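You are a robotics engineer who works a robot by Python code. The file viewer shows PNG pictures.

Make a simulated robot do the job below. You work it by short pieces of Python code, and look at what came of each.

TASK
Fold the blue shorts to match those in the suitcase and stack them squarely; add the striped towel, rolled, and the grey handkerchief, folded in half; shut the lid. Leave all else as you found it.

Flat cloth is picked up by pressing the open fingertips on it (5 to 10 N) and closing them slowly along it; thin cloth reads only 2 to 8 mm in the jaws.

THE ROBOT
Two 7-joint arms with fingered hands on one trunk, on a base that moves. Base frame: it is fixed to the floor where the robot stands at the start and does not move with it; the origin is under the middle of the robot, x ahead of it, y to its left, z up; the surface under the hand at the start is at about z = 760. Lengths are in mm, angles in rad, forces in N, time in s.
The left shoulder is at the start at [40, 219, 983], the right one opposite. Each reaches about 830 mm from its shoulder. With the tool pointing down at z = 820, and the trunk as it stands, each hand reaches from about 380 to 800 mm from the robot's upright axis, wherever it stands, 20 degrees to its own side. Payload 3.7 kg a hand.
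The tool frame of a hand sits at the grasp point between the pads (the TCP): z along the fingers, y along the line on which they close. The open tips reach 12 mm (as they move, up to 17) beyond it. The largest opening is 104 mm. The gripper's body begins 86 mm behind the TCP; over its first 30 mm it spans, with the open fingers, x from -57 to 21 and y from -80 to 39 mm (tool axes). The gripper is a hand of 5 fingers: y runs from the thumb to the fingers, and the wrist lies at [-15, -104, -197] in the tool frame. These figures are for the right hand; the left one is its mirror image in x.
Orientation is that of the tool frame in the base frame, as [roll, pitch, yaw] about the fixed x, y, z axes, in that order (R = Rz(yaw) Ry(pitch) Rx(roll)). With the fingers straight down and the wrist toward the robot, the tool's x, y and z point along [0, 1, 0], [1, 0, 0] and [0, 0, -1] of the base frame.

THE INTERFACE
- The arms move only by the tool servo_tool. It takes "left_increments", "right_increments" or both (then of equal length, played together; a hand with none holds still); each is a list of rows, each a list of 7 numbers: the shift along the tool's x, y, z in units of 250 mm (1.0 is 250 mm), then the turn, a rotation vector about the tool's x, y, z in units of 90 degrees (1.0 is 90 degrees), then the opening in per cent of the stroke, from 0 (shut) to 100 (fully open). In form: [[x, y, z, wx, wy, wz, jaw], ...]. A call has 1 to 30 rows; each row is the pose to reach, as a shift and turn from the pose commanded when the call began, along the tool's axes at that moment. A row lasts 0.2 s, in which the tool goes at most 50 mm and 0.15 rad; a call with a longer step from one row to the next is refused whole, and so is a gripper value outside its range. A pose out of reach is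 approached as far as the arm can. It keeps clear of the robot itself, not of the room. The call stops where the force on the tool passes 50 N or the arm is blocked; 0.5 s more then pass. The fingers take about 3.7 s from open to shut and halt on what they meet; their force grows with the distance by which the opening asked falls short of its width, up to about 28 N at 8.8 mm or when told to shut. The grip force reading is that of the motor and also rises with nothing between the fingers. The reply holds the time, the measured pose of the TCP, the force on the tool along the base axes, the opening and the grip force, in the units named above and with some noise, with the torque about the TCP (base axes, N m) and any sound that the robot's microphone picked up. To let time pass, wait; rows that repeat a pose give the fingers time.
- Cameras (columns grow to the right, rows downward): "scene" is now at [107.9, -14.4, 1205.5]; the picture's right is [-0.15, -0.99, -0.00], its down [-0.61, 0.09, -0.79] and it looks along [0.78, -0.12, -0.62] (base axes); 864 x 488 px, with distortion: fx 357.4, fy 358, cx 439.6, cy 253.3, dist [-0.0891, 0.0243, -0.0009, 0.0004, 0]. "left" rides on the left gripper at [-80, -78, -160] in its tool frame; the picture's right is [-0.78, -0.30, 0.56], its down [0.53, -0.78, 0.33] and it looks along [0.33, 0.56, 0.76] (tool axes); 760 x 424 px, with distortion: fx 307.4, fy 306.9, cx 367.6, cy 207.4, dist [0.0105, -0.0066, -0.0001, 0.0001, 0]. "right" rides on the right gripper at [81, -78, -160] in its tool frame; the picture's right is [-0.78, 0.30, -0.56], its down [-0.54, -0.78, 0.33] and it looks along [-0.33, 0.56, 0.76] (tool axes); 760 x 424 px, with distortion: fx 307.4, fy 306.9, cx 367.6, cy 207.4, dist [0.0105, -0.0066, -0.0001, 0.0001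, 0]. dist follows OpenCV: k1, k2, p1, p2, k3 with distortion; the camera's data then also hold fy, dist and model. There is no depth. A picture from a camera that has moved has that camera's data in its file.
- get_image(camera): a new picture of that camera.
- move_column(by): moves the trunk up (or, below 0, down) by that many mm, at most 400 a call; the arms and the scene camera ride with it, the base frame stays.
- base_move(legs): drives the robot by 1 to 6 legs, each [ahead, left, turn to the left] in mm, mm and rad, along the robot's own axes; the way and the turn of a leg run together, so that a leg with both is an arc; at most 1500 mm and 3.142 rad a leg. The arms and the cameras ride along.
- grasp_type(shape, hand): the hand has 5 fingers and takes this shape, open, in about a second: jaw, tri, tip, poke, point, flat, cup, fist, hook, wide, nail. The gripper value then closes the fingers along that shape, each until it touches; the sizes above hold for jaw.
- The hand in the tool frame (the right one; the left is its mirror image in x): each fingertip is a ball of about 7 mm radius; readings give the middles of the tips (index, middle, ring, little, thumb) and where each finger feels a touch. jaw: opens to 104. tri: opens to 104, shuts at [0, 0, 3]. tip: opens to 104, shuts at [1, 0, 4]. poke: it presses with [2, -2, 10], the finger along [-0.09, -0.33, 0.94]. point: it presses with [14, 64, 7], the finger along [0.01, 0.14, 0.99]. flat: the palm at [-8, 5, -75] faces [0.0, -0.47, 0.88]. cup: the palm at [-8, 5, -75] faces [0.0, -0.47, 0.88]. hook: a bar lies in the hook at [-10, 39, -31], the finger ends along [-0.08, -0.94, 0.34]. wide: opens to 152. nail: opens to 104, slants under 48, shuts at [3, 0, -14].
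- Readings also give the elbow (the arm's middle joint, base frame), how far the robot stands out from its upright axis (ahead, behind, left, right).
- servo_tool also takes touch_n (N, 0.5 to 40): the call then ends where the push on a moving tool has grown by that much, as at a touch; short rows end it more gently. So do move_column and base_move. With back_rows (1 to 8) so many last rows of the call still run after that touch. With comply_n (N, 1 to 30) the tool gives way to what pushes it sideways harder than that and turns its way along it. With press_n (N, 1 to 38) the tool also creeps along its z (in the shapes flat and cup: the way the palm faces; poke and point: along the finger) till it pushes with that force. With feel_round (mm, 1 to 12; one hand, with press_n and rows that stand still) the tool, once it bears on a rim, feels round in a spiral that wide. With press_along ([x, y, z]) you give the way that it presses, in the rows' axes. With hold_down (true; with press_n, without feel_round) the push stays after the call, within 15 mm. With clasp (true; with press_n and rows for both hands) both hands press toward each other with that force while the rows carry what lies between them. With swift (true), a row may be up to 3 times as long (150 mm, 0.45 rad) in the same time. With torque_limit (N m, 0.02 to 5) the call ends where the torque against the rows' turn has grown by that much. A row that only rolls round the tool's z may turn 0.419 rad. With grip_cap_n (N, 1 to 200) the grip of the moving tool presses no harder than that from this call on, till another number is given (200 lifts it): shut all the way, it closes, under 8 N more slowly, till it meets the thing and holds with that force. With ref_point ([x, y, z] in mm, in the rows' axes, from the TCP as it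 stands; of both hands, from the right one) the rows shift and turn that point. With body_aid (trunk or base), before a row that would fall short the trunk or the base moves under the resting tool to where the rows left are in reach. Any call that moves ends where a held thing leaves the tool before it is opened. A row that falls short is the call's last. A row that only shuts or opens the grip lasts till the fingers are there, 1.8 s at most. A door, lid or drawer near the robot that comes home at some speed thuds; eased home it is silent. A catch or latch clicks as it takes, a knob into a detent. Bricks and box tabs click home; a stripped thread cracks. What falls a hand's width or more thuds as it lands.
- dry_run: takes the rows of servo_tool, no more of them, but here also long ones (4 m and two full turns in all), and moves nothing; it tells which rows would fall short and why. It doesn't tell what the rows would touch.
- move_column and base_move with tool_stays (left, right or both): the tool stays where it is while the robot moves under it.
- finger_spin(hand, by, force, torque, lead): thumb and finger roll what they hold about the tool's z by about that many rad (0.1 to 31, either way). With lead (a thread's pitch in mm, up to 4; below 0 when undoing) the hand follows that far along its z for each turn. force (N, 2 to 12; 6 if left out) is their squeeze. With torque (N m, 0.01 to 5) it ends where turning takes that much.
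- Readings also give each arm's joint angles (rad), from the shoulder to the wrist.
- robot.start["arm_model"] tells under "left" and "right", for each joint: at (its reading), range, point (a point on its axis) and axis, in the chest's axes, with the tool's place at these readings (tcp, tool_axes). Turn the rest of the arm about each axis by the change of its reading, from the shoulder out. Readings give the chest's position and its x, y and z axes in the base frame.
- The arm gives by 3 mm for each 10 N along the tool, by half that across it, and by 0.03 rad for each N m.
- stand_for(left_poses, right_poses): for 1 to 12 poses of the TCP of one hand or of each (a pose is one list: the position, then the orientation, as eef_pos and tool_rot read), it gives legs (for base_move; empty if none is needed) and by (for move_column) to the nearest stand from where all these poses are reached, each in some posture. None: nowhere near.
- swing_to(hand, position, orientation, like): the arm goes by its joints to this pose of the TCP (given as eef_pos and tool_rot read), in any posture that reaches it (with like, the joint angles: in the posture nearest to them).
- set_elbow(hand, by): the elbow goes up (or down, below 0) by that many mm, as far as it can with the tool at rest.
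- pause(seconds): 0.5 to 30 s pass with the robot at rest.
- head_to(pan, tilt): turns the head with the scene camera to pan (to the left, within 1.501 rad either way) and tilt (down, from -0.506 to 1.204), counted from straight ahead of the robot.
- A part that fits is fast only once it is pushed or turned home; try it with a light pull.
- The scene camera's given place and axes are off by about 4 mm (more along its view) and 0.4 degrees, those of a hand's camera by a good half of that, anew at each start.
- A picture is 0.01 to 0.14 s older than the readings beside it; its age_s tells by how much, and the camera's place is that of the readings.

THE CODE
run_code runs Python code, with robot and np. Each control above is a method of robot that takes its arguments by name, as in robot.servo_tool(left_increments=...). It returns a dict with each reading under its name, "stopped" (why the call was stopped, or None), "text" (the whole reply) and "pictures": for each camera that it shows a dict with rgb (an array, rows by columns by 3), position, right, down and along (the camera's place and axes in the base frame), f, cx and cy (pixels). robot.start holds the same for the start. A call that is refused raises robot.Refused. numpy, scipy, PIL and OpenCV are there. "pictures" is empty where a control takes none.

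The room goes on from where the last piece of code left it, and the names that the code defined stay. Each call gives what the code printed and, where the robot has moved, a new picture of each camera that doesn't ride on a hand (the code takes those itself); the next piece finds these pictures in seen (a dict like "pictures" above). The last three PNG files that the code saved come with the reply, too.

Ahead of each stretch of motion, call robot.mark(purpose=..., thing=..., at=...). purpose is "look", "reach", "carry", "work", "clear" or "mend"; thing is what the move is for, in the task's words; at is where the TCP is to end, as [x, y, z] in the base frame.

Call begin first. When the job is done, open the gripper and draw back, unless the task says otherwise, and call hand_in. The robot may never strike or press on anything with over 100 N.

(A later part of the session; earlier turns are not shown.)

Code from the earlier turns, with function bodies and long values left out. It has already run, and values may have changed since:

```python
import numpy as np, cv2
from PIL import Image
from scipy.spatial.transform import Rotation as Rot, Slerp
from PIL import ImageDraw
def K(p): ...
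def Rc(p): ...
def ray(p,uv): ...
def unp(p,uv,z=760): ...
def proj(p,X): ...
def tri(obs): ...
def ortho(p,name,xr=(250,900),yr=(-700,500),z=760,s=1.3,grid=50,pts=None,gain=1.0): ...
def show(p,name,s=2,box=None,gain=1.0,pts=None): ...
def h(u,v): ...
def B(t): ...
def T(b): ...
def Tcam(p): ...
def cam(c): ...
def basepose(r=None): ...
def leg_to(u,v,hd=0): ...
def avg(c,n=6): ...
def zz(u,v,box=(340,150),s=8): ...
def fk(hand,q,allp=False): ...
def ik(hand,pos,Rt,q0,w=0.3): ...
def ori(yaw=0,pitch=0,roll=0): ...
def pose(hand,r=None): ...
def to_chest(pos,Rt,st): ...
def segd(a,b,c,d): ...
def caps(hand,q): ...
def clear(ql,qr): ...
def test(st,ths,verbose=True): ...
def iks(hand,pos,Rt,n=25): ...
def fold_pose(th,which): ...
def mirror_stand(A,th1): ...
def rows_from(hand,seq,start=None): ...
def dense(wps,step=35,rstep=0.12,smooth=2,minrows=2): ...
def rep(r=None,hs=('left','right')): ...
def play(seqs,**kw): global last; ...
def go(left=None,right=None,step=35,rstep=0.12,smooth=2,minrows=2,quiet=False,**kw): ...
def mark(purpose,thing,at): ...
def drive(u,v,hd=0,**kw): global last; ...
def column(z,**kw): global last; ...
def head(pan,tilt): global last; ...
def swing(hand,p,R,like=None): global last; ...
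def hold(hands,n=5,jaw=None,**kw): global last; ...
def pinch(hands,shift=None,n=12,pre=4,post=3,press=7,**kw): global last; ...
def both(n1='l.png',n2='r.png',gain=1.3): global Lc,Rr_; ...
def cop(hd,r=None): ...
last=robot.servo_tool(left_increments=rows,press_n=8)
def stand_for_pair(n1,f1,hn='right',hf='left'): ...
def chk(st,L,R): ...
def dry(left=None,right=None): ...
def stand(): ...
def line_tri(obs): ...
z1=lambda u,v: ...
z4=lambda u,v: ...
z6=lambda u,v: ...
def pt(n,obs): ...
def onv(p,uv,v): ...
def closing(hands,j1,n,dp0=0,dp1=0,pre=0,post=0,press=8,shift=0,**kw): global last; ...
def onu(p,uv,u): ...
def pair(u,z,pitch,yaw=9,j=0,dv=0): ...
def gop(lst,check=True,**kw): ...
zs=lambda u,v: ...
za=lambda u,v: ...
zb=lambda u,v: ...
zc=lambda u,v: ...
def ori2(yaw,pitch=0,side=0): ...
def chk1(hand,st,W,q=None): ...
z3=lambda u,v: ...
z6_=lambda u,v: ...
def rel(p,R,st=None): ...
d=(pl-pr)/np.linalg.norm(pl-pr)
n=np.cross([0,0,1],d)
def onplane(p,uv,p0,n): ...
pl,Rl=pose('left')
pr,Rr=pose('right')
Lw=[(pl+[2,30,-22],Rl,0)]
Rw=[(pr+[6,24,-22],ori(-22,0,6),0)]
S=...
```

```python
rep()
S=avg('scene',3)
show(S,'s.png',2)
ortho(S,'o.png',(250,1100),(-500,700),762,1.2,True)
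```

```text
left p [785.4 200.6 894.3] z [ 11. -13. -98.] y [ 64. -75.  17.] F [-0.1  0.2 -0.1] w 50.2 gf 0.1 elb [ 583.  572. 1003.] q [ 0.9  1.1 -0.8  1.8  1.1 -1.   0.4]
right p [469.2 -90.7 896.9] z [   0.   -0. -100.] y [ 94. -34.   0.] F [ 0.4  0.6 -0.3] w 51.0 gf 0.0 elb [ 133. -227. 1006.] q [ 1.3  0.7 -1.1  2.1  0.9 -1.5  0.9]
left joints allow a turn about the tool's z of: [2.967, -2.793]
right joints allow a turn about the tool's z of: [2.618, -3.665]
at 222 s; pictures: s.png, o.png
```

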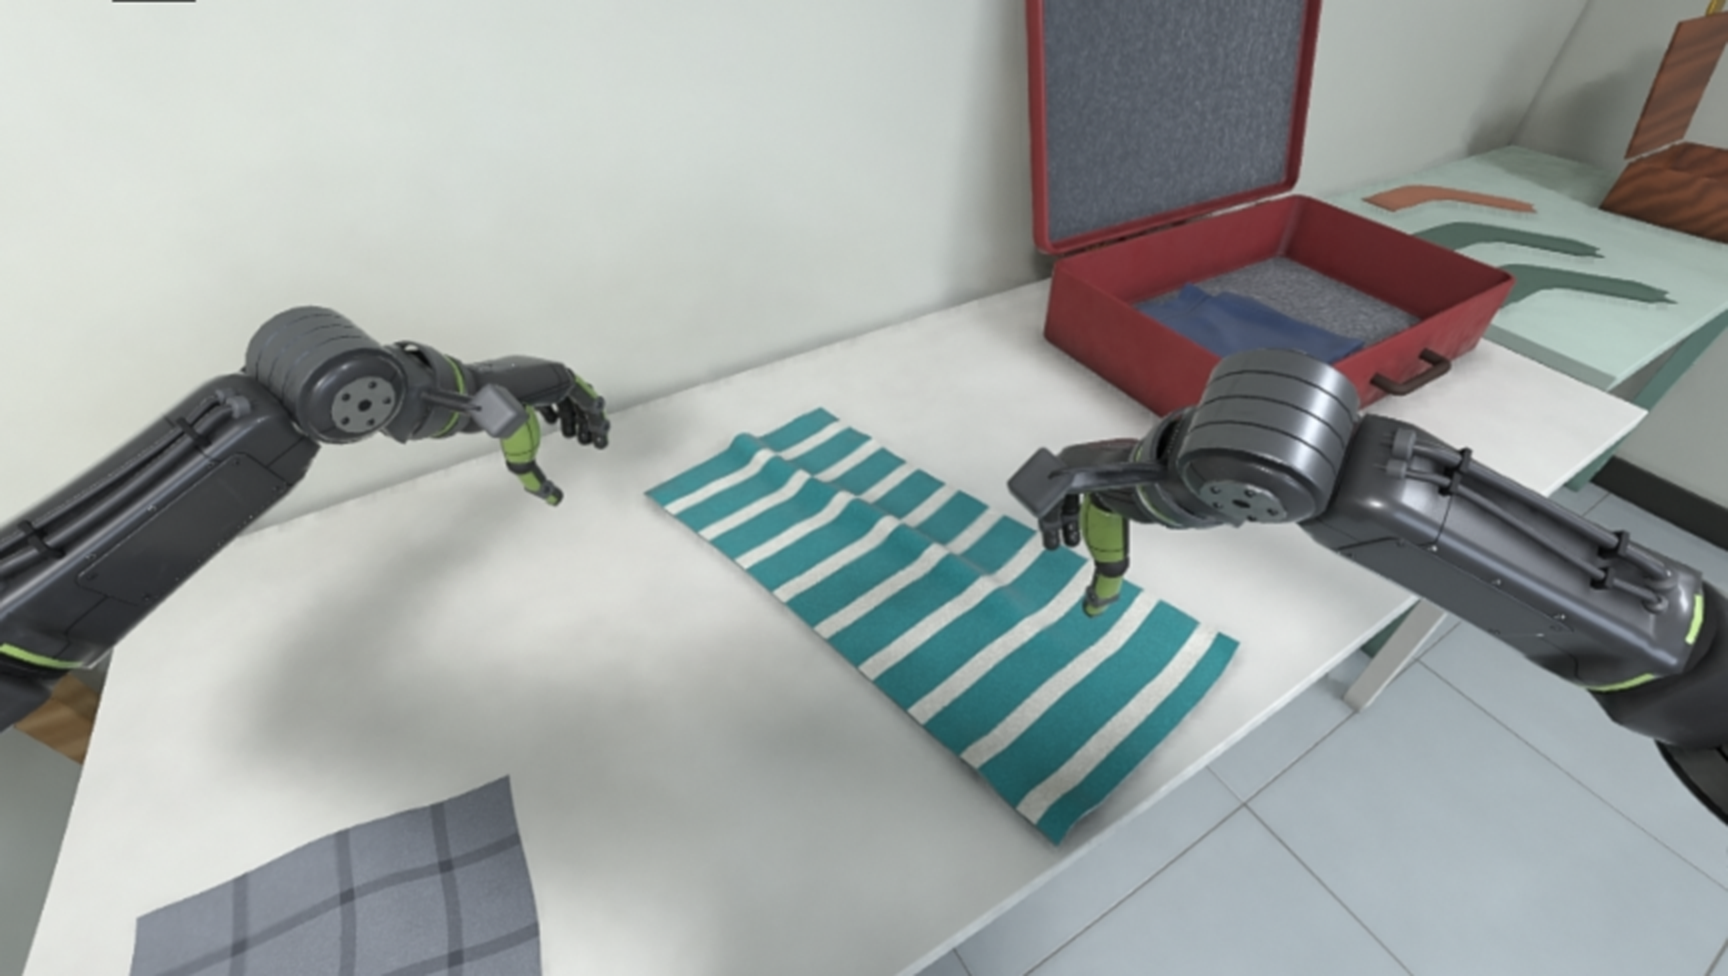

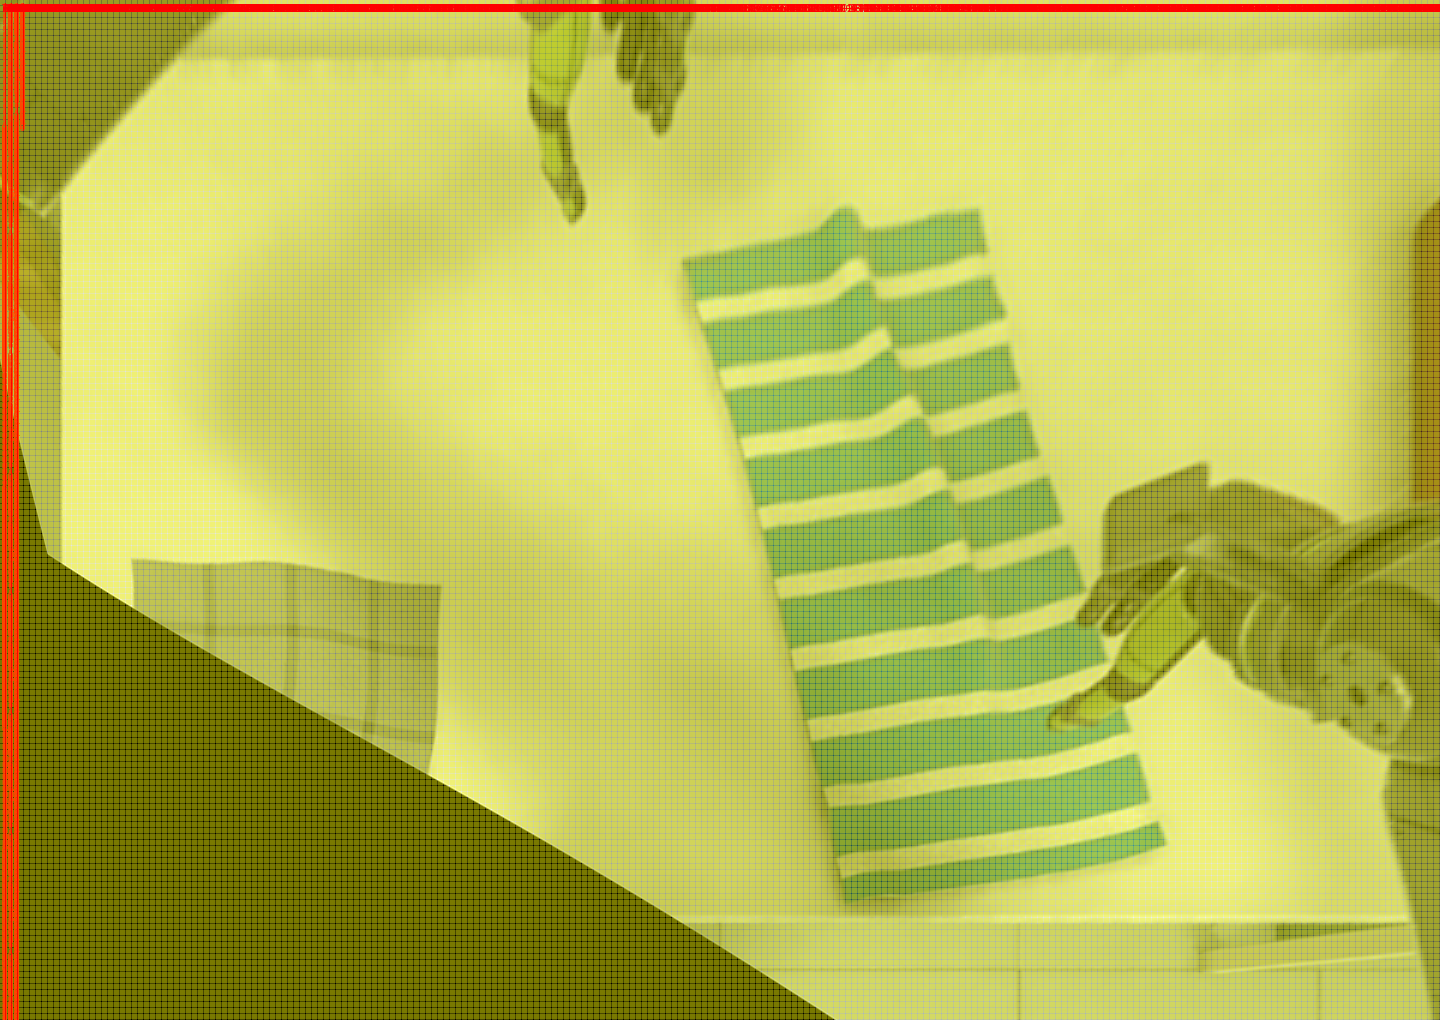

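```python
am=robot.start['arm_model']['right']
print(am.keys() if isinstance(am,dict) else type(am))
print(am)
both()
```

```text
dict_keys(['at', 'range', 'point', 'axis', 'slides', 'tcp', 'tool_axes'])
{'at': [-0.20246, 2.19632, 0.33074, 2.01324, 1.73346, -0.85905, 0.7456], 'range': [[-1.15192, 2.96706], [-0.40143, 2.56563], [-2.56563, 2.56563], [0.03491, 2.51327], [-2.86234, 2.86234], [-2.00713, 2.00713], [-3.00197, 3.00197]], 'point': [[38.8, -149.6, 0.8], [38.8, -218.1, 0.9], [49.9, -295.2, 55.5], [95.5, -471.2, 184.5], [184.2, -435.6, 178.2], [350.5, -332.4, 141.7], [383.7, -332.1, 97.8]], 'axis': [[0.0, -1.0, 0.0011], [-0.9798, 0.0002, 0.1998], [0.117, -0.8101, 0.5746], [-0.1651, 0.5546, 0.8156], [0.8349, 0.5187, -0.1838], [0.5448, -0.7318, 0.4094], [0.6043, 0.0042, -0.7967]], 'slides': [False, False, False, False, False, False, False], 'tcp': [455.4, -316.6, -55.2], 'tool_axes': [[-0.0058, 1.0, 0.0008], [1.0, 0.0058, 0.0032], [0.0032, 0.0009, -1.0]]}
at 222 s; pictures: l.png, r.png
```

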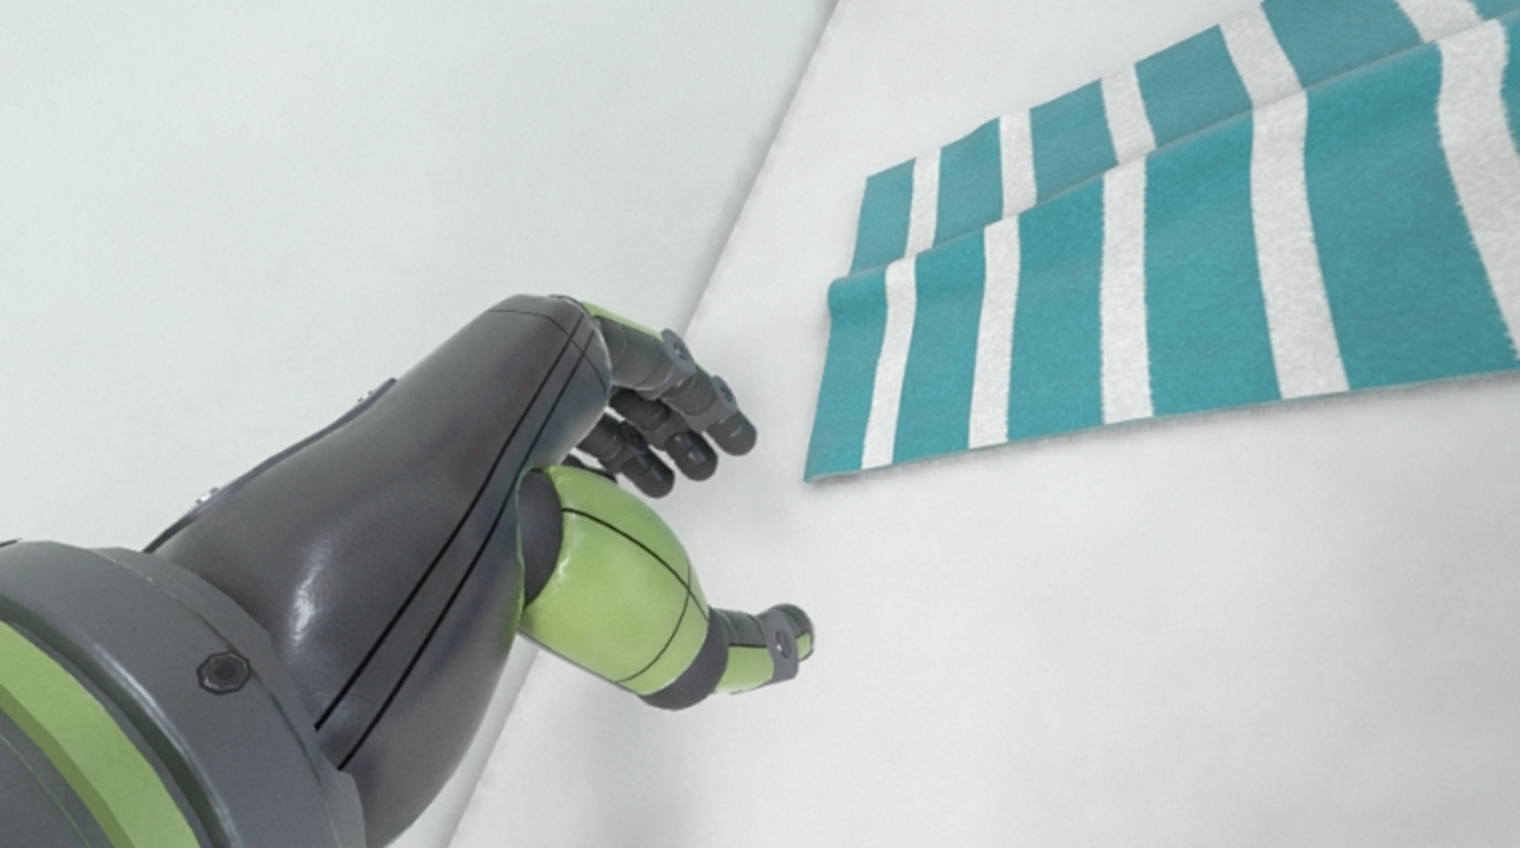

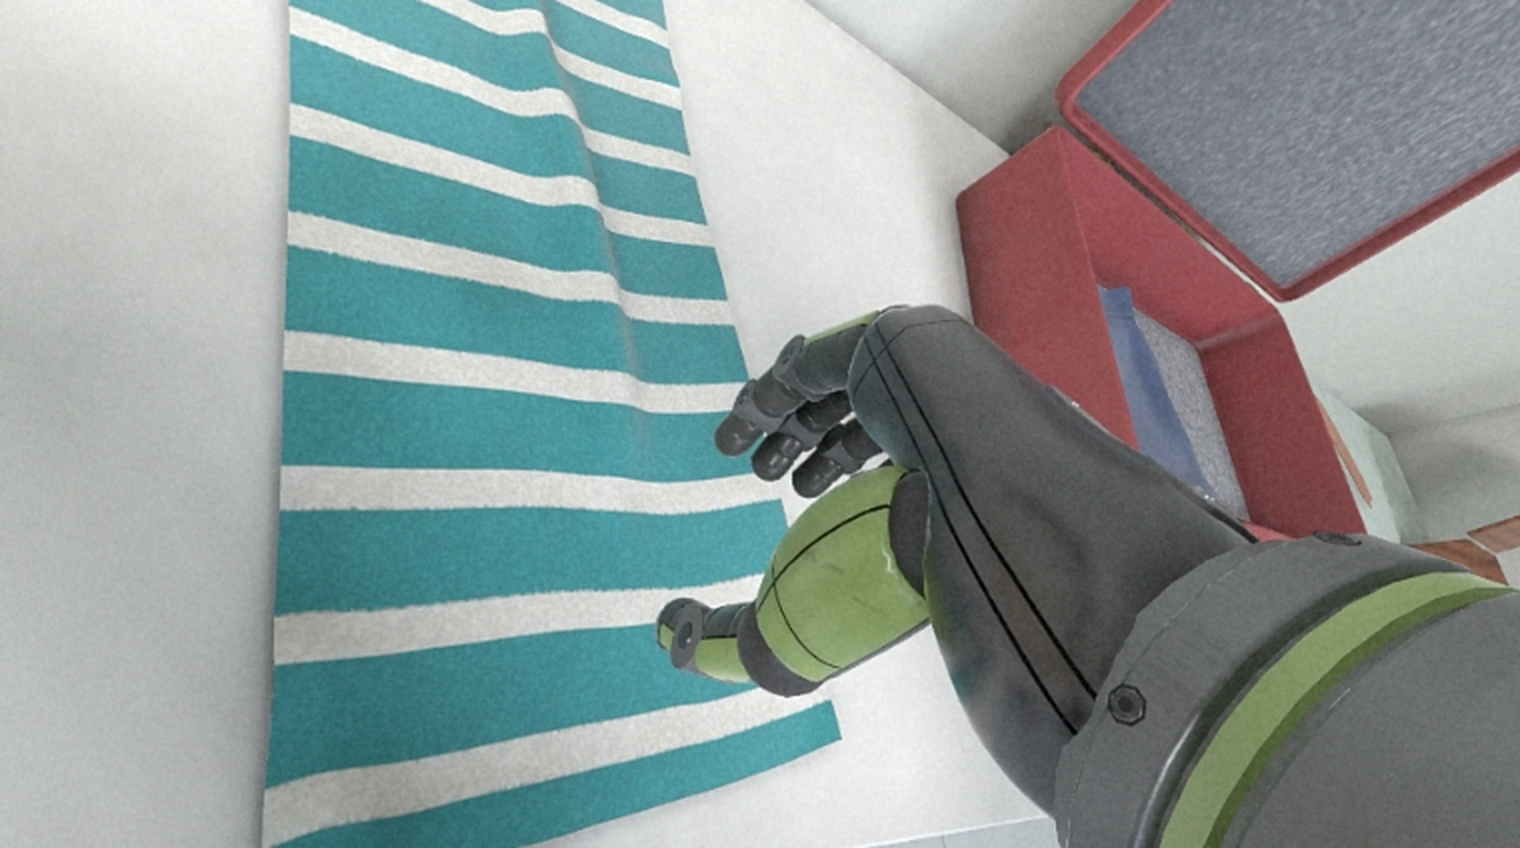

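```python
A_T=13.; O_T=np.array([370.,-138.])
def TW(s,l,z):
    a=np.radians(A_T); return np.array([O_T[0]+s*np.cos(a)-l*np.sin(a),O_T[1]+s*np.sin(a)+l*np.cos(a),z])
def toTW(p):
    a=np.radians(A_T); d=np.array(p[:2])-O_T; return np.array([d[0]*np.cos(a)+d[1]*np.sin(a),-d[0]*np.sin(a)+d[1]*np.cos(a),p[2]])
SG={'left':1,'right':-1}
def RO(hd,pitch,yaw=7,tilt=6):
    g=SG[hd]
    return Rot.from_euler('z',A_T,degrees=True).as_matrix()@Rot.from_euler('y',-pitch,degrees=True).as_matrix()@ori(-g*yaw,0,-g*tilt)
def WP(hd,s,z,pitch,jaw=None,half=85,**k): return (TW(s,SG[hd]*half,z),RO(hd,pitch,**k),jaw)
def stT(d,cz): 
    p=TW(-d,0,0); return (p[0],p[1],A_T,cz)
np.set_printoptions(precision=2,suppress=True,linewidth=200)
for d,cz in ((480,1075),(480,1180),(540,1130),(540,1200)):
    print('stand',d,cz,stT(d,cz))
    seq=[(0,790,0),(0,790,25),(0,790,45),(30,820,0),(70,820,-25),(90,820,-40),(90,820,-55),(200,820,-30)]
    chk(stT(d,cz),[WP('left',*x) for x in seq],[WP('right',*x) for x in seq])
print('smooth')
for cz in (1075,1150):
    seq=[(480,790,5),(480,790,15),(330,790,5)]
    chk(stT(230,cz),[WP('left',*x) for x in seq],[WP('right',*x) for x in seq])
```

```text
stand 480 1075 (np.float64(-97.69763109691291), np.float64(-245.9765060850552), 13.0, 1075)
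err 0.0 0.0 clear 12 L [ 480.   85. -285.] R [ 480.  -85. -285.] ql [ 0.87  0.61 -1.04  2.01  0.56 -1.43  1.04] qr [ 1.01  0.67 -1.22  2.01  0.62 -1.35  1.16]
err 0.0 0.0 clear 12 L [ 480.   85. -285.] R [ 480.  -85. -285.] ql [ 0.67  0.68 -1.14  2.17 -0.08 -1.25  1.21] qr [ 0.81  0.73 -1.3   2.17 -0.06 -1.26  1.35]
err 0.0 0.0 clear 12 L [ 480.   85. -285.] R [ 480.  -85. -285.] ql [ 0.51  0.69 -1.23  2.13 -0.69 -1.12  1.44] qr [ 0.67  0.73 -1.41  2.13 -0.67 -1.19  1.55]
err 0.0 0.0 clear 12 L [ 510.   85. -255.] R [ 510.  -85. -255.] ql [ 0.92  0.55 -0.96  1.91  0.62 -1.48  0.95] qr [ 1.01  0.6  -1.08  1.92  0.68 -1.41  1.03]
err 0.0 0.0 clear 12 L [ 550.   85. -255.] R [ 550.  -85. -255.] ql [ 1.11  0.32 -0.88  1.3   0.95 -1.65  0.66] qr [ 1.16  0.36 -0.99  1.3   1.05 -1.59  0.7 ]
err 0.0 0.0 clear 12 L [ 570.   85. -255.] R [ 570.  -85. -255.] ql [ 1.28  0.11 -0.87  0.71  1.03 -1.72  0.43] qr [ 1.3   0.14 -0.98  0.72  1.14 -1.68  0.44]
err 19.7 19.5 clear 22 L [ 570.   85. -255.] R [ 570.  -85. -255.] ql [ 1.45 -0.08 -1.    0.13  1.2  -1.72  0.21] qr [ 1.46 -0.07 -1.22  0.13  1.42 -1.7   0.21]
err 30.3 30.1 clear 23 L [ 680.   85. -255.] R [ 680.  -85. -255.] ql [ 1.47 -0.08 -0.93  0.13  1.04 -1.29  0.14] qr [ 1.48 -0.07 -1.18  0.13  1.29 -1.27  0.15]
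stand 480 1180 (np.float64(-97.69763109691291), np.float64(-245.9765060850552), 13.0, 1180)
err 0.0 0.0 clear 12 L [ 480.   85. -390.] R [ 480.  -85. -390.] ql [ 0.62  0.55 -1.02  1.84  0.35 -1.22  0.97] qr [ 0.83  0.63 -1.3   1.84  0.41 -1.13  1.18]
err 0.0 0.0 clear 12 L [ 480.   85. -390.] R [ 480.  -85. -390.] ql [ 0.39  0.59 -1.06  1.93 -0.34 -0.98  1.24] qr [ 0.6   0.67 -1.32  1.93 -0.33 -1.04  1.46]
err 0.0 0.0 clear 12 L [ 480.   85. -390.] R [ 480.  -85. -390.] ql [ 0.29  0.58 -1.13  1.81 -1.02 -0.9   1.66] qr [ 0.49  0.64 -1.41  1.81 -0.96 -1.06  1.79]
err 0.0 0.0 clear 12 L [ 510.   85. -360.] R [ 510.  -85. -360.] ql [ 0.73  0.53 -1.01  1.78  0.44 -1.24  0.93] qr [ 0.9   0.61 -1.25  1.78  0.51 -1.16  1.1 ]
err 0.0 0.0 clear 12 L [ 550.   85. -360.] R [ 550.  -85. -360.] ql [ 0.95  0.29 -0.91  1.19  0.85 -1.44  0.59] qr [ 1.04  0.35 -1.11  1.19  1.   -1.35  0.66]
err 0.0 0.0 clear 12 L [ 570.   85. -360.] R [ 570.  -85. -360.] ql [ 1.17  0.03 -0.86  0.48  0.95 -1.49  0.29] qr [ 1.2   0.06 -1.05  0.48  1.13 -1.45  0.31]
err 31.6 31.5 clear 25 L [ 570.   85. -360.] R [ 570.  -85. -360.] ql [ 1.28 -0.08 -0.95  0.13  1.1  -1.52  0.18] qr [ 1.29 -0.07 -1.11  0.13  1.26 -1.51  0.18]
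err 40.5 40.4 clear 24 L [ 680.   85. -360.] R [ 680.  -85. -360.] ql [ 1.3  -0.09 -0.83  0.13  0.91 -1.1   0.12] qr [ 1.31 -0.08 -1.01  0.13  1.09 -1.09  0.13]
stand 540 1130 (np.float64(-156.15983498402704), np.float64(-259.4735693456871), 13.0, 1130)
err 0.0 0.0 clear 12 L [ 540.   85. -340.] R [ 540.  -85. -340.] ql [ 0.86  0.53 -1.08  1.69  0.53 -1.21  0.93] qr [ 0.98  0.58 -1.25  1.69  0.59 -1.14  1.04]
err 0.0 0.0 clear 12 L [ 540.   85. -340.] R [ 540.  -85. -340.] ql [ 0.63  0.59 -1.09  1.86 -0.12 -1.01  1.18] qr [ 0.74  0.63 -1.24  1.86 -0.11 -1.02  1.31]
err 0.0 0.0 clear 12 L [ 540.   85. -340.] R [ 540.  -85. -340.] ql [ 0.47  0.57 -1.11  1.8  -0.78 -0.87  1.52] qr [ 0.59  0.62 -1.28  1.8  -0.76 -0.95  1.63]
err 0.0 0.0 clear 12 L [ 570.   85. -310.] R [ 570.  -85. -310.] ql [ 0.91  0.47 -0.99  1.6   0.58 -1.25  0.83] qr [ 1.02  0.52 -1.17  1.6   0.66 -1.18  0.93]
err 0.0 0.0 clear 12 L [ 610.   85. -310.] R [ 610.  -85. -310.] ql [ 1.16  0.16 -0.91  0.83  0.92 -1.43  0.43] qr [ 1.2   0.19 -1.03  0.83  1.03 -1.38  0.46]
err 26.3 26.1 clear 22 L [ 630.   85. -310.] R [ 630.  -85. -310.] ql [ 1.38 -0.08 -0.91  0.13  1.03 -1.39  0.15] qr [ 1.38 -0.08 -1.01  0.13  1.14 -1.38  0.15]
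err 63.8 63.7 clear 38 L [ 630.   85. -310.] R [ 630.  -85. -310.] ql [ 1.38 -0.07 -0.96  0.13  1.12 -1.5   0.19] qr [ 1.38 -0.06 -1.09  0.13  1.25 -1.49  0.19]
err 74.6 74.5 clear 33 L [ 740.   85. -310.] R [ 740.  -85. -310.] ql [ 1.38 -0.08 -0.86  0.13  0.94 -1.05  0.14] qr [ 1.39 -0.07 -1.05  0.13  1.13 -1.04  0.14]
stand 540 1200 (np.float64(-156.15983498402704), np.float64(-259.4735693456871), 13.0, 1200)
err 0.0 0.0 clear 12 L [ 540.   85. -410.] R [ 540.  -85. -410.] ql [ 0.78  0.5  -1.15  1.56  0.45 -1.04  0.96] qr [ 0.88  0.53 -1.28  1.56  0.48 -0.99  1.06]
err 0.0 0.0 clear 12 L [ 540.   85. -410.] R [ 540.  -85. -410.] ql [ 0.55  0.54 -1.13  1.68 -0.29 -0.85  1.3 ] qr [ 0.63  0.57 -1.25  1.68 -0.29 -0.87  1.41]
err 0.0 0.0 clear 12 L [ 540.   85. -410.] R [ 540.  -85. -410.] ql [ 0.44  0.51 -1.19  1.56 -1.01 -0.82  1.79] qr [ 0.53  0.54 -1.32  1.56 -0.97 -0.89  1.86]
err 0.0 0.0 clear 12 L [ 570.   85. -380.] R [ 570.  -85. -380.] ql [ 0.85  0.46 -1.09  1.49  0.52 -1.07  0.87] qr [ 0.92  0.49 -1.21  1.49  0.56 -1.03  0.95]
err 0.0 0.0 clear 12 L [ 610.   85. -380.] R [ 610.  -85. -380.] ql [ 1.11  0.11 -0.97  0.66  0.94 -1.25  0.36] qr [ 1.12  0.13 -1.02  0.66  0.98 -1.23  0.37]
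err 35.8 35.7 clear 24 L [ 630.   85. -380.] R [ 630.  -85. -380.] ql [ 1.27 -0.08 -0.95  0.13  1.05 -1.24  0.14] qr [ 1.27 -0.08 -1.03  0.13  1.14 -1.24  0.14]
err 73.4 73.3 clear 38 L [ 630.   85. -380.] R [ 630.  -85. -380.] ql [ 1.27 -0.07 -0.98  0.13  1.12 -1.36  0.18] qr [ 1.28 -0.06 -1.07  0.13  1.22 -1.35  0.18]
err 84.6 84.5 clear 33 L [ 740.   85. -380.] R [ 740.  -85. -380.] ql [ 1.27 -0.08 -0.86  0.13  0.91 -0.92  0.13] qr [ 1.28 -0.07 -0.98  0.13  1.04 -0.91  0.14]
smooth
err 0.0 0.0 clear 12 L [ 710.   85. -285.] R [ 710.  -85. -285.] ql [ 1.18  0.21 -1.05  0.88  0.74 -0.93  0.53] qr [ 1.24  0.25 -1.2   0.88  0.84 -0.88  0.59]
err 0.0 0.0 clear 12 L [ 710.   85. -285.] R [ 710.  -85. -285.] ql [ 1.08  0.29 -1.04  1.08  0.51 -0.83  0.7 ] qr [ 1.15  0.32 -1.19  1.08  0.57 -0.79  0.79]
err 0.0 0.0 clear 12 L [ 560.   85. -285.] R [ 560.  -85. -285.] ql [ 0.94  0.53 -1.05  1.74  0.53 -1.26  0.93] qr [ 1.05  0.58 -1.2   1.74  0.59 -1.19  1.03]
err 0.0 0.0 clear 12 L [ 710.   85. -360.] R [ 710.  -85. -360.] ql [ 1.09  0.14 -1.04  0.7   0.7  -0.75  0.47] qr [ 1.15  0.17 -1.22  0.7   0.83 -0.7   0.54]
err 0.0 0.0 clear 12 L [ 710.   85. -360.] R [ 710.  -85. -360.] ql [ 0.98  0.21 -1.01  0.9   0.42 -0.66  0.67] qr [ 1.04  0.25 -1.18  0.9   0.48 -0.62  0.79]
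err 0.0 0.0 clear 12 L [ 560.   85. -360.] R [ 560.  -85. -360.] ql [ 0.77  0.48 -1.02  1.63  0.39 -1.11  0.89] qr [ 0.89  0.54 -1.19  1.63  0.45 -1.06  1.02]
at 222 s; pictures: none, as the robot has not moved
```

```python
mark('look','floor behind the stand for the striped towel',pose('right')[0])
head(-1.45,0.8)
S=cam('scene')
I=Image.fromarray(S['rgb']).resize((1728,976),Image.LANCZOS); d=ImageDraw.Draw(I)
c=np.array([[-98+330*np.cos(t),-246+330*np.sin(t),0] for t in np.linspace(0,6.3,40)])
uv=proj(S,c)*2; d.line([tuple(x) for x in uv],fill=(255,0,0),width=2); I.save('s.png')
print([l for l in last['text'].split('\n') if 'stands out' in l or 'ahead' in l])
```

```text
['stands out: [610.0, 390.0, 580.0, 480.0]']
at 224 s; pictures: scene, s.png
```

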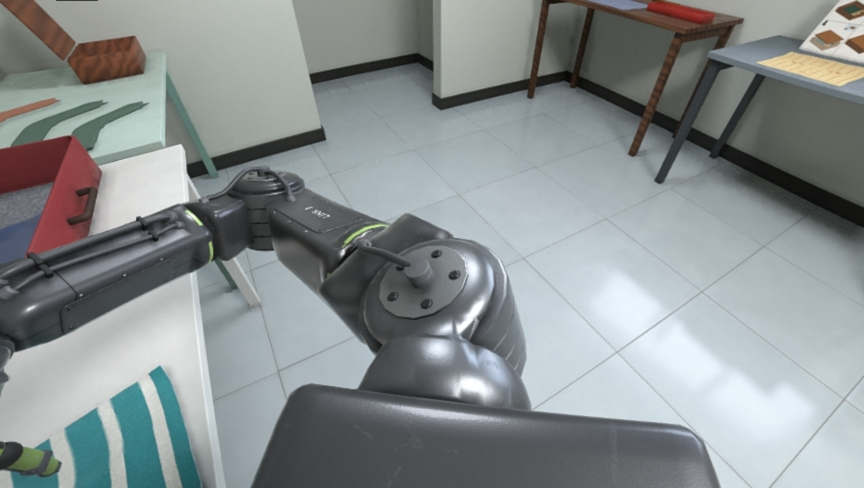

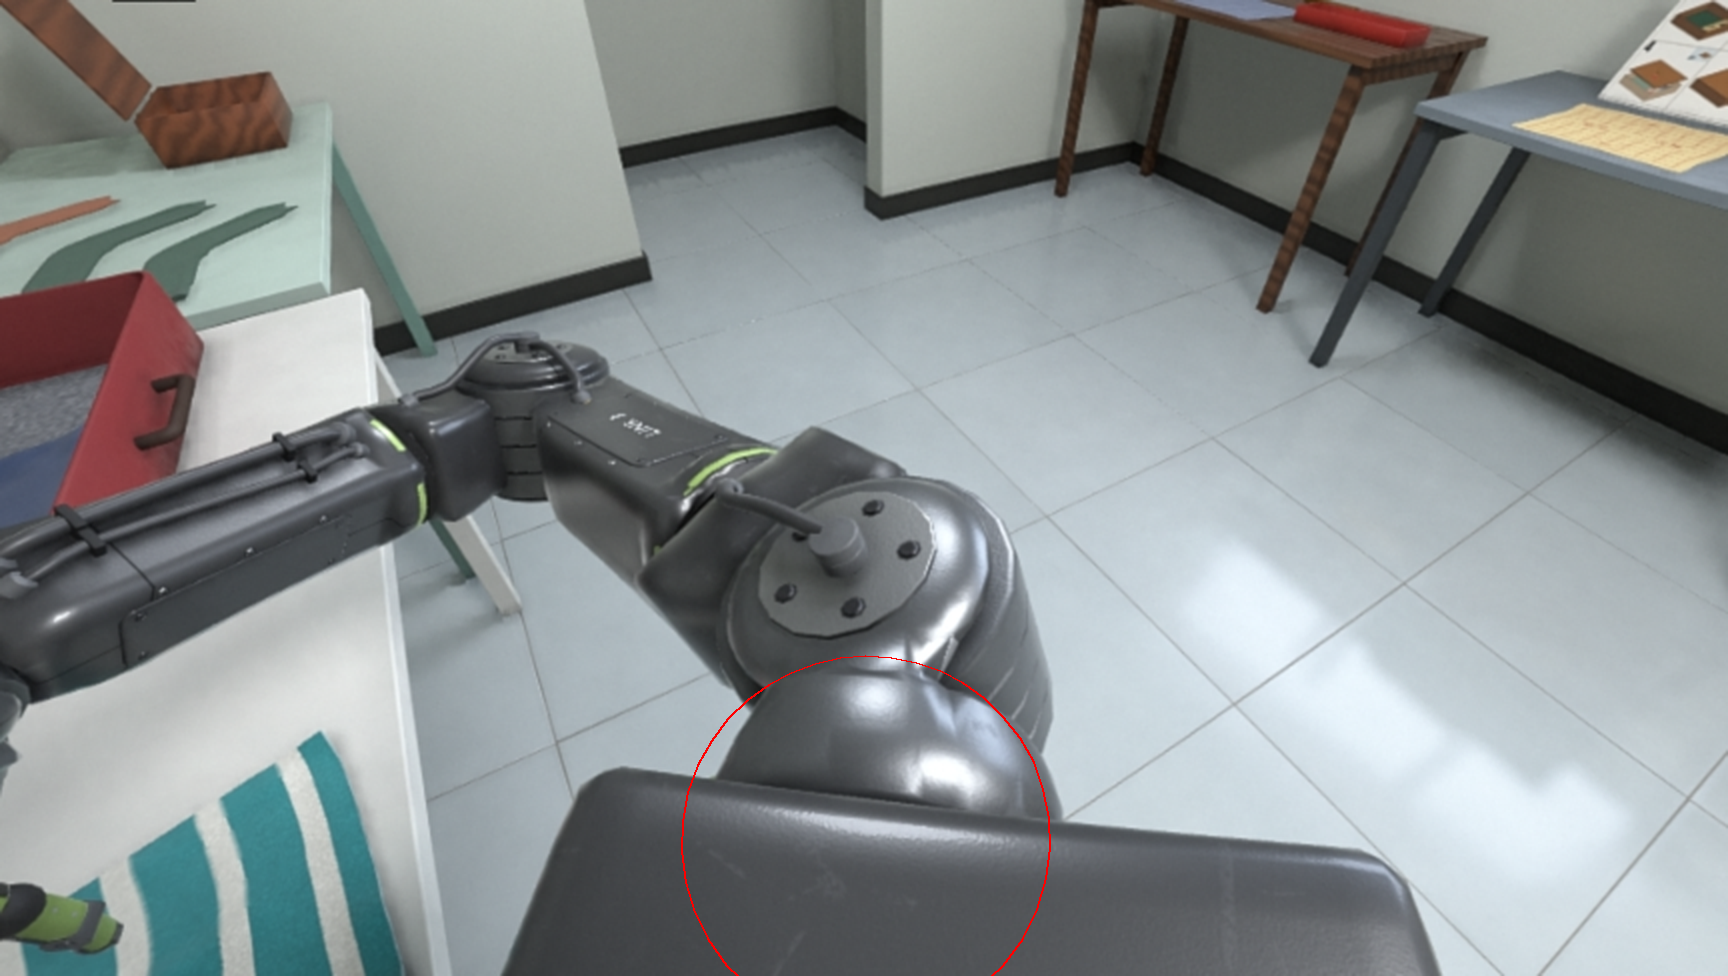

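```python
st=stT(232,1075)
mark('reach','striped towel',TW(400,0,890))
head(0,0.8)
drive(st[0],st[1],A_T)
S=avg('scene',3); show(S,'s.png',2)
def orthoT(p,name,sr=(-80,620),lr=(-260,260),z=764,s=1.8,grid=50,gain=1.0):
    W=int((lr[1]-lr[0])*s);H=int((sr[1]-sr[0])*s)
    ll,ss=np.meshgrid(lr[1]-np.arange(W)/s,sr[1]-np.arange(H)/s)
    a=np.radians(A_T); uu=O_T[0]+ss*np.cos(a)-ll*np.sin(a); vv=O_T[1]+ss*np.sin(a)+ll*np.cos(a)
    uv=proj(p,np.stack([uu.ravel(),vv.ravel(),np.full(uu.size,z)],1)).astype(np.float32)
    im=cv2.remap(p['rgb'],uv[:,0].reshape(H,W),uv[:,1].reshape(H,W),cv2.INTER_CUBIC)
    if gain!=1: im=(255*(im/255.)**(1/gain)).astype(np.uint8)
    I=Image.fromarray(im);d=ImageDraw.Draw(I,'RGBA')
    for x in range(int(np.ceil(sr[0]/grid))*grid,sr[1]+1,grid):
        v=(sr[1]-x)*s;d.line([(0,v),(W,v)],fill=(255,200,0,110));d.text((2,v+1),str(x),fill=(255,0,0,255))
    for y in range(int(np.ceil(lr[0]/grid))*grid,lr[1]+1,grid):
        u=(lr[1]-y)*s;d.line([(u,0),(u,H)],fill=(255,200,0,110));d.text((u+2,2),str(y),fill=(255,0,0,255))
    if name: I.save(name)
    return I
orthoT(S,'o.png'); rep()
```

```text
base 150.0 -191.2 13.8 None
left p [606.32 258.41 894.2 ] z [ 17.   0. -98.] y [98.  1. 17.] F [-0.25 -0.19  0.1 ] w 50.2 gf 0.0 elb [ 190.  338. 1003.] q [ 0.92  1.15 -0.77  1.82  1.1  -1.04  0.36]
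right p [ 630.3 -170.9  896.6] z [   0.   -0. -100.] y [86. 51.  0.] F [0.22 0.29 0.  ] w 51.0 gf 0.0 elb [ 524. -517. 1006.] q [ 1.25  0.69 -1.13  2.08  0.92 -1.52  0.95]
at 229 s; pictures: scene, s.png, o.png
```

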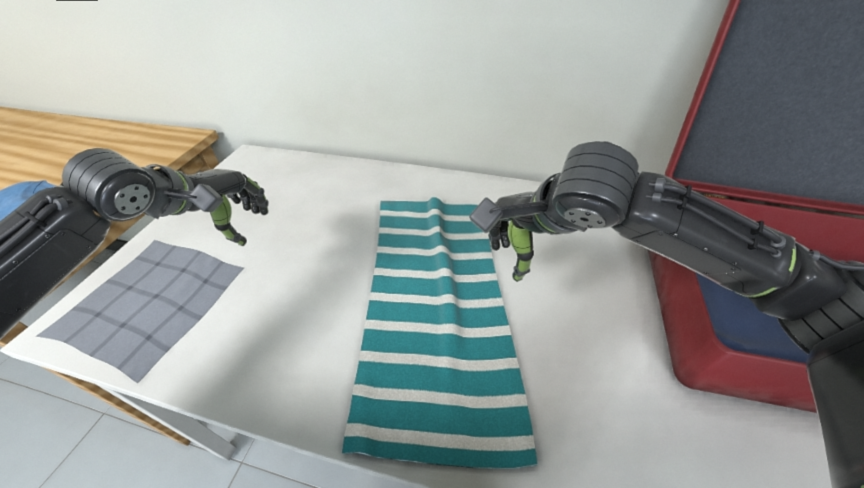

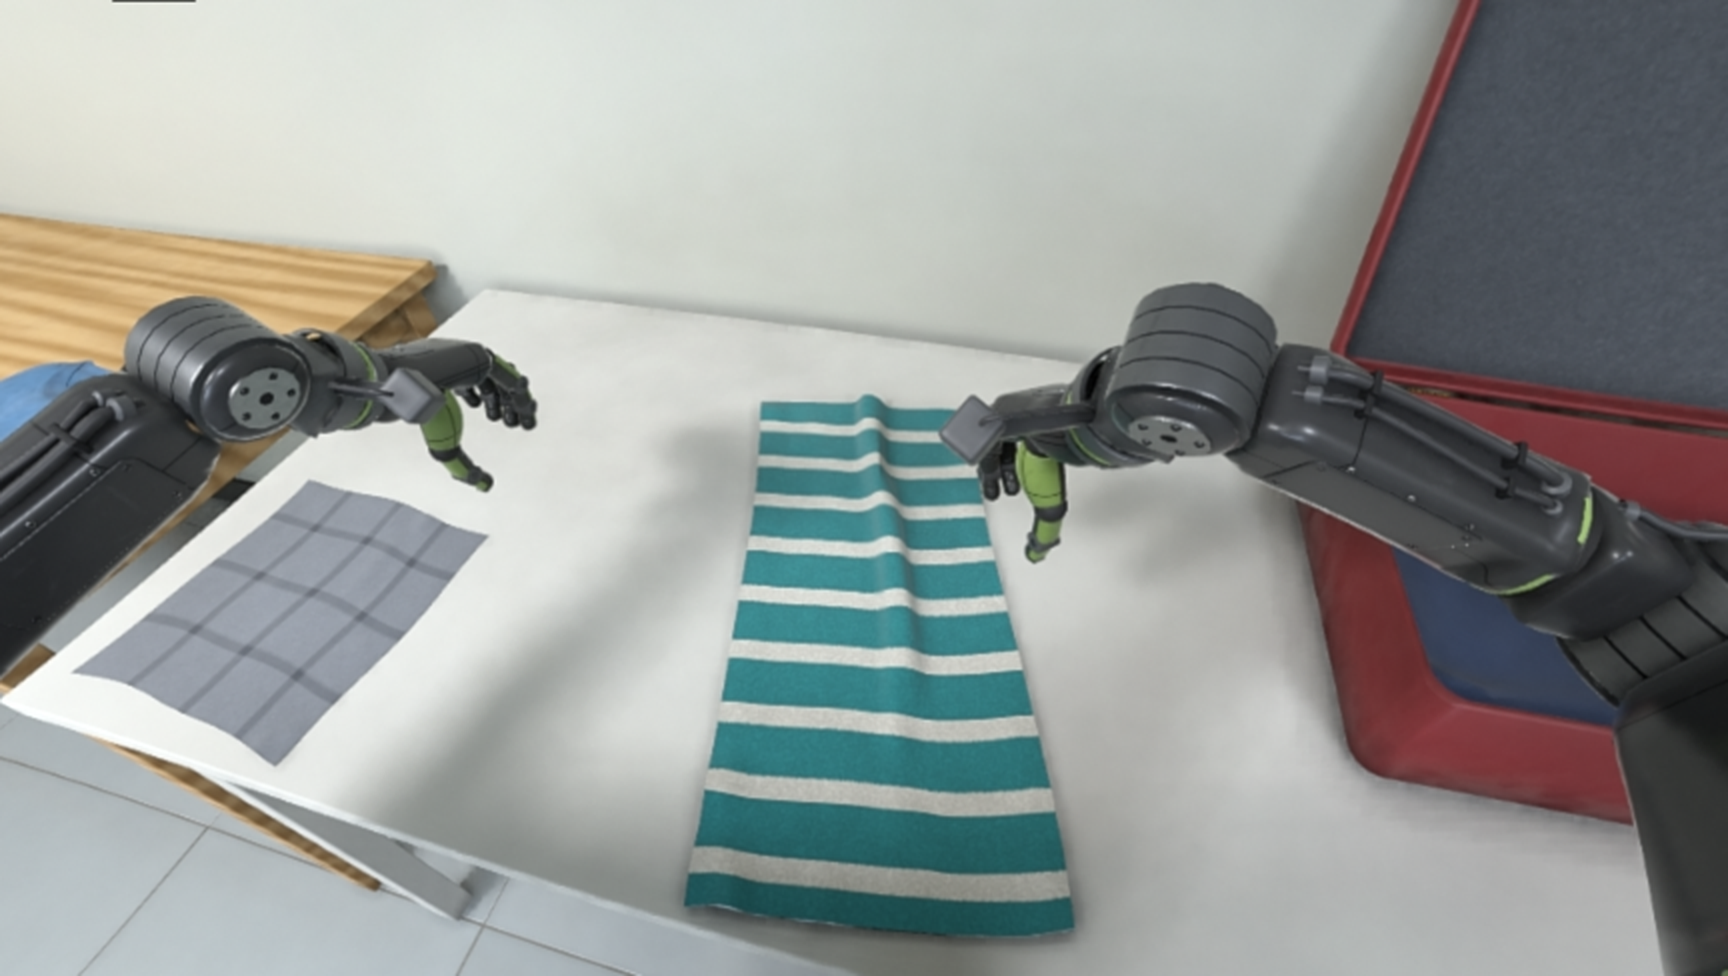

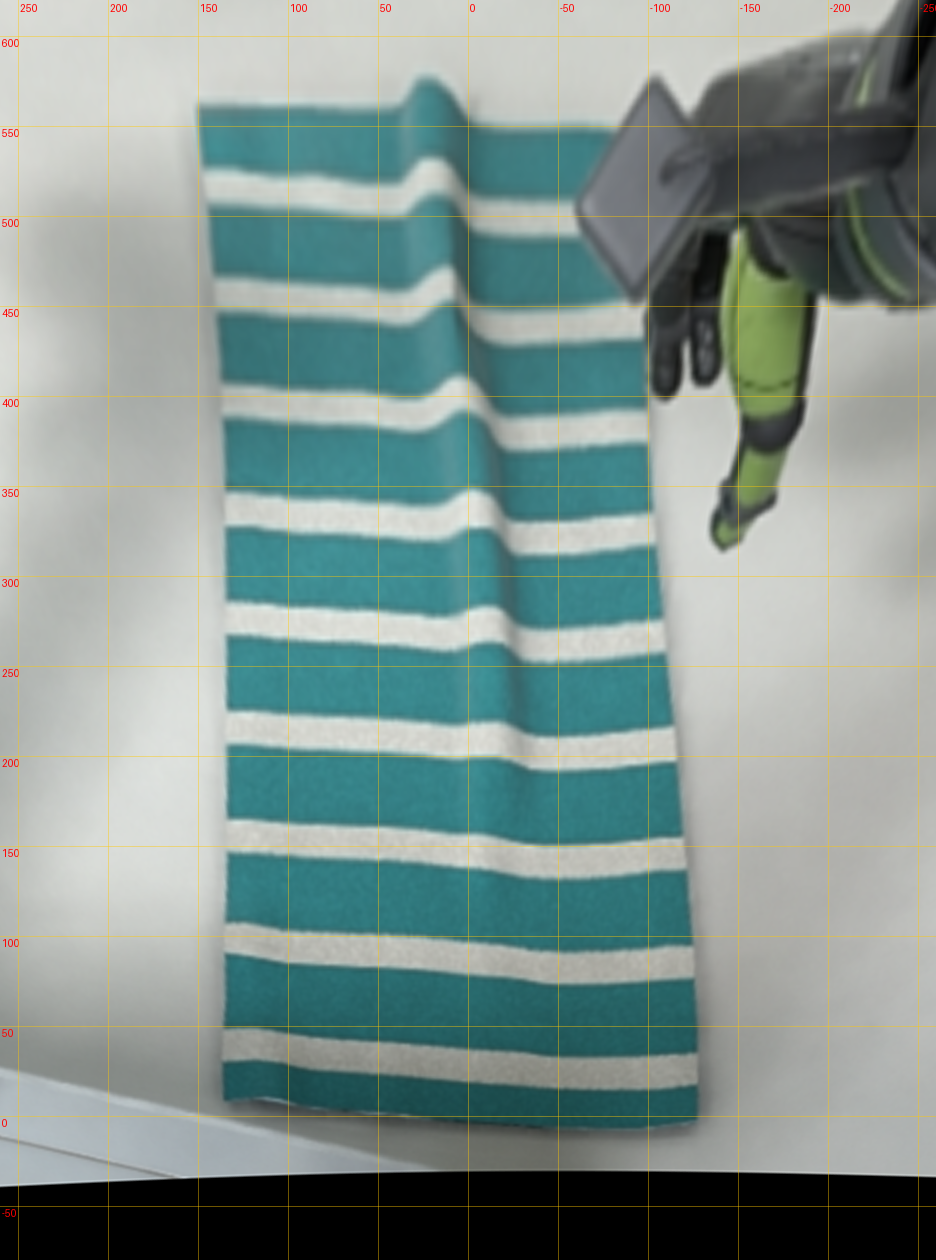

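```python
R0=RO('right',-2,yaw=4,tilt=1)
mark('reach','striped towel',TW(420,-60,776))
go(right=[(TW(400,-62,830),R0,100),(TW(420,-60,787),R0,100)],step=35)
go(right=[(TW(420,-60,770),R0,100)],step=6,smooth=0,touch_n=3)
print(toTW(pose('right')[0]),last['right_fingertips'])
p,R=pose('right')
mark('work','striped towel',TW(420,-92,p[2]))
q=toTW(p)
go(right=[(TW(q[0],q[1]-32,p[2]),RO('right',-2,yaw=3,tilt=1),100)],step=8,smooth=1,press_n=3.5)
S=avg('scene',3); orthoT(S,'o.png'); show(cam('right'),'r.png',2)
```

```text
right p [ 792.66 -101.85  786.7 ] z [  -4.    1. -100.] y [96. 29. -3.] F [-0.39  0.5   0.2 ] w 98.8 gf 0.1 elb [ 541. -395.  975.] q [ 1.21  0.29 -1.23  1.18  0.74 -1.19  0.83]
right joints allow a turn about the tool's z of: [1.047, -1.222]
STOPPED stopped in row 3 (right hand): the force on the tool changed by as much as was asked; the commanded pose now lies on the row's line, as far along as the tool got
right p [ 793.17 -101.77  777.3 ] z [  -3.    0. -100.] y [96. 29. -3.] F [-0.07  0.19  1.3 ] w 99.1 gf 0.0 elb [ 539. -393.  970.] q [ 1.2   0.28 -1.23  1.16  0.72 -1.17  0.83]
right joints allow a turn about the tool's z of: [1.047, -1.222]
stopped in row 3 (right hand): the force on the tool changed by as much as was asked; the commanded pose now lies on the row's line, as far along as the tool got
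[420.47 -59.89 777.3 ] [[6.6, 58.0, 2.7], [-10.1, 58.7, 4.5], [-27.6, 59.9, 0.8], [-42.2, 54.6, -16.7], [-0.4, -59.0, 1.7]]
right p [ 799.63 -131.1   776.2 ] z [  -4.    1. -100.] y [96. 28. -3.] F [-0.28  1.7   3.5 ] w 98.3 gf 0.0 elb [ 537. -417.  968.] q [ 1.18  0.35 -1.21  1.2   0.74 -1.16  0.8 ]
right joints allow a turn about the tool's z of: [1.222, -1.222]
at 234 s; pictures: scene, o.png, r.png
```

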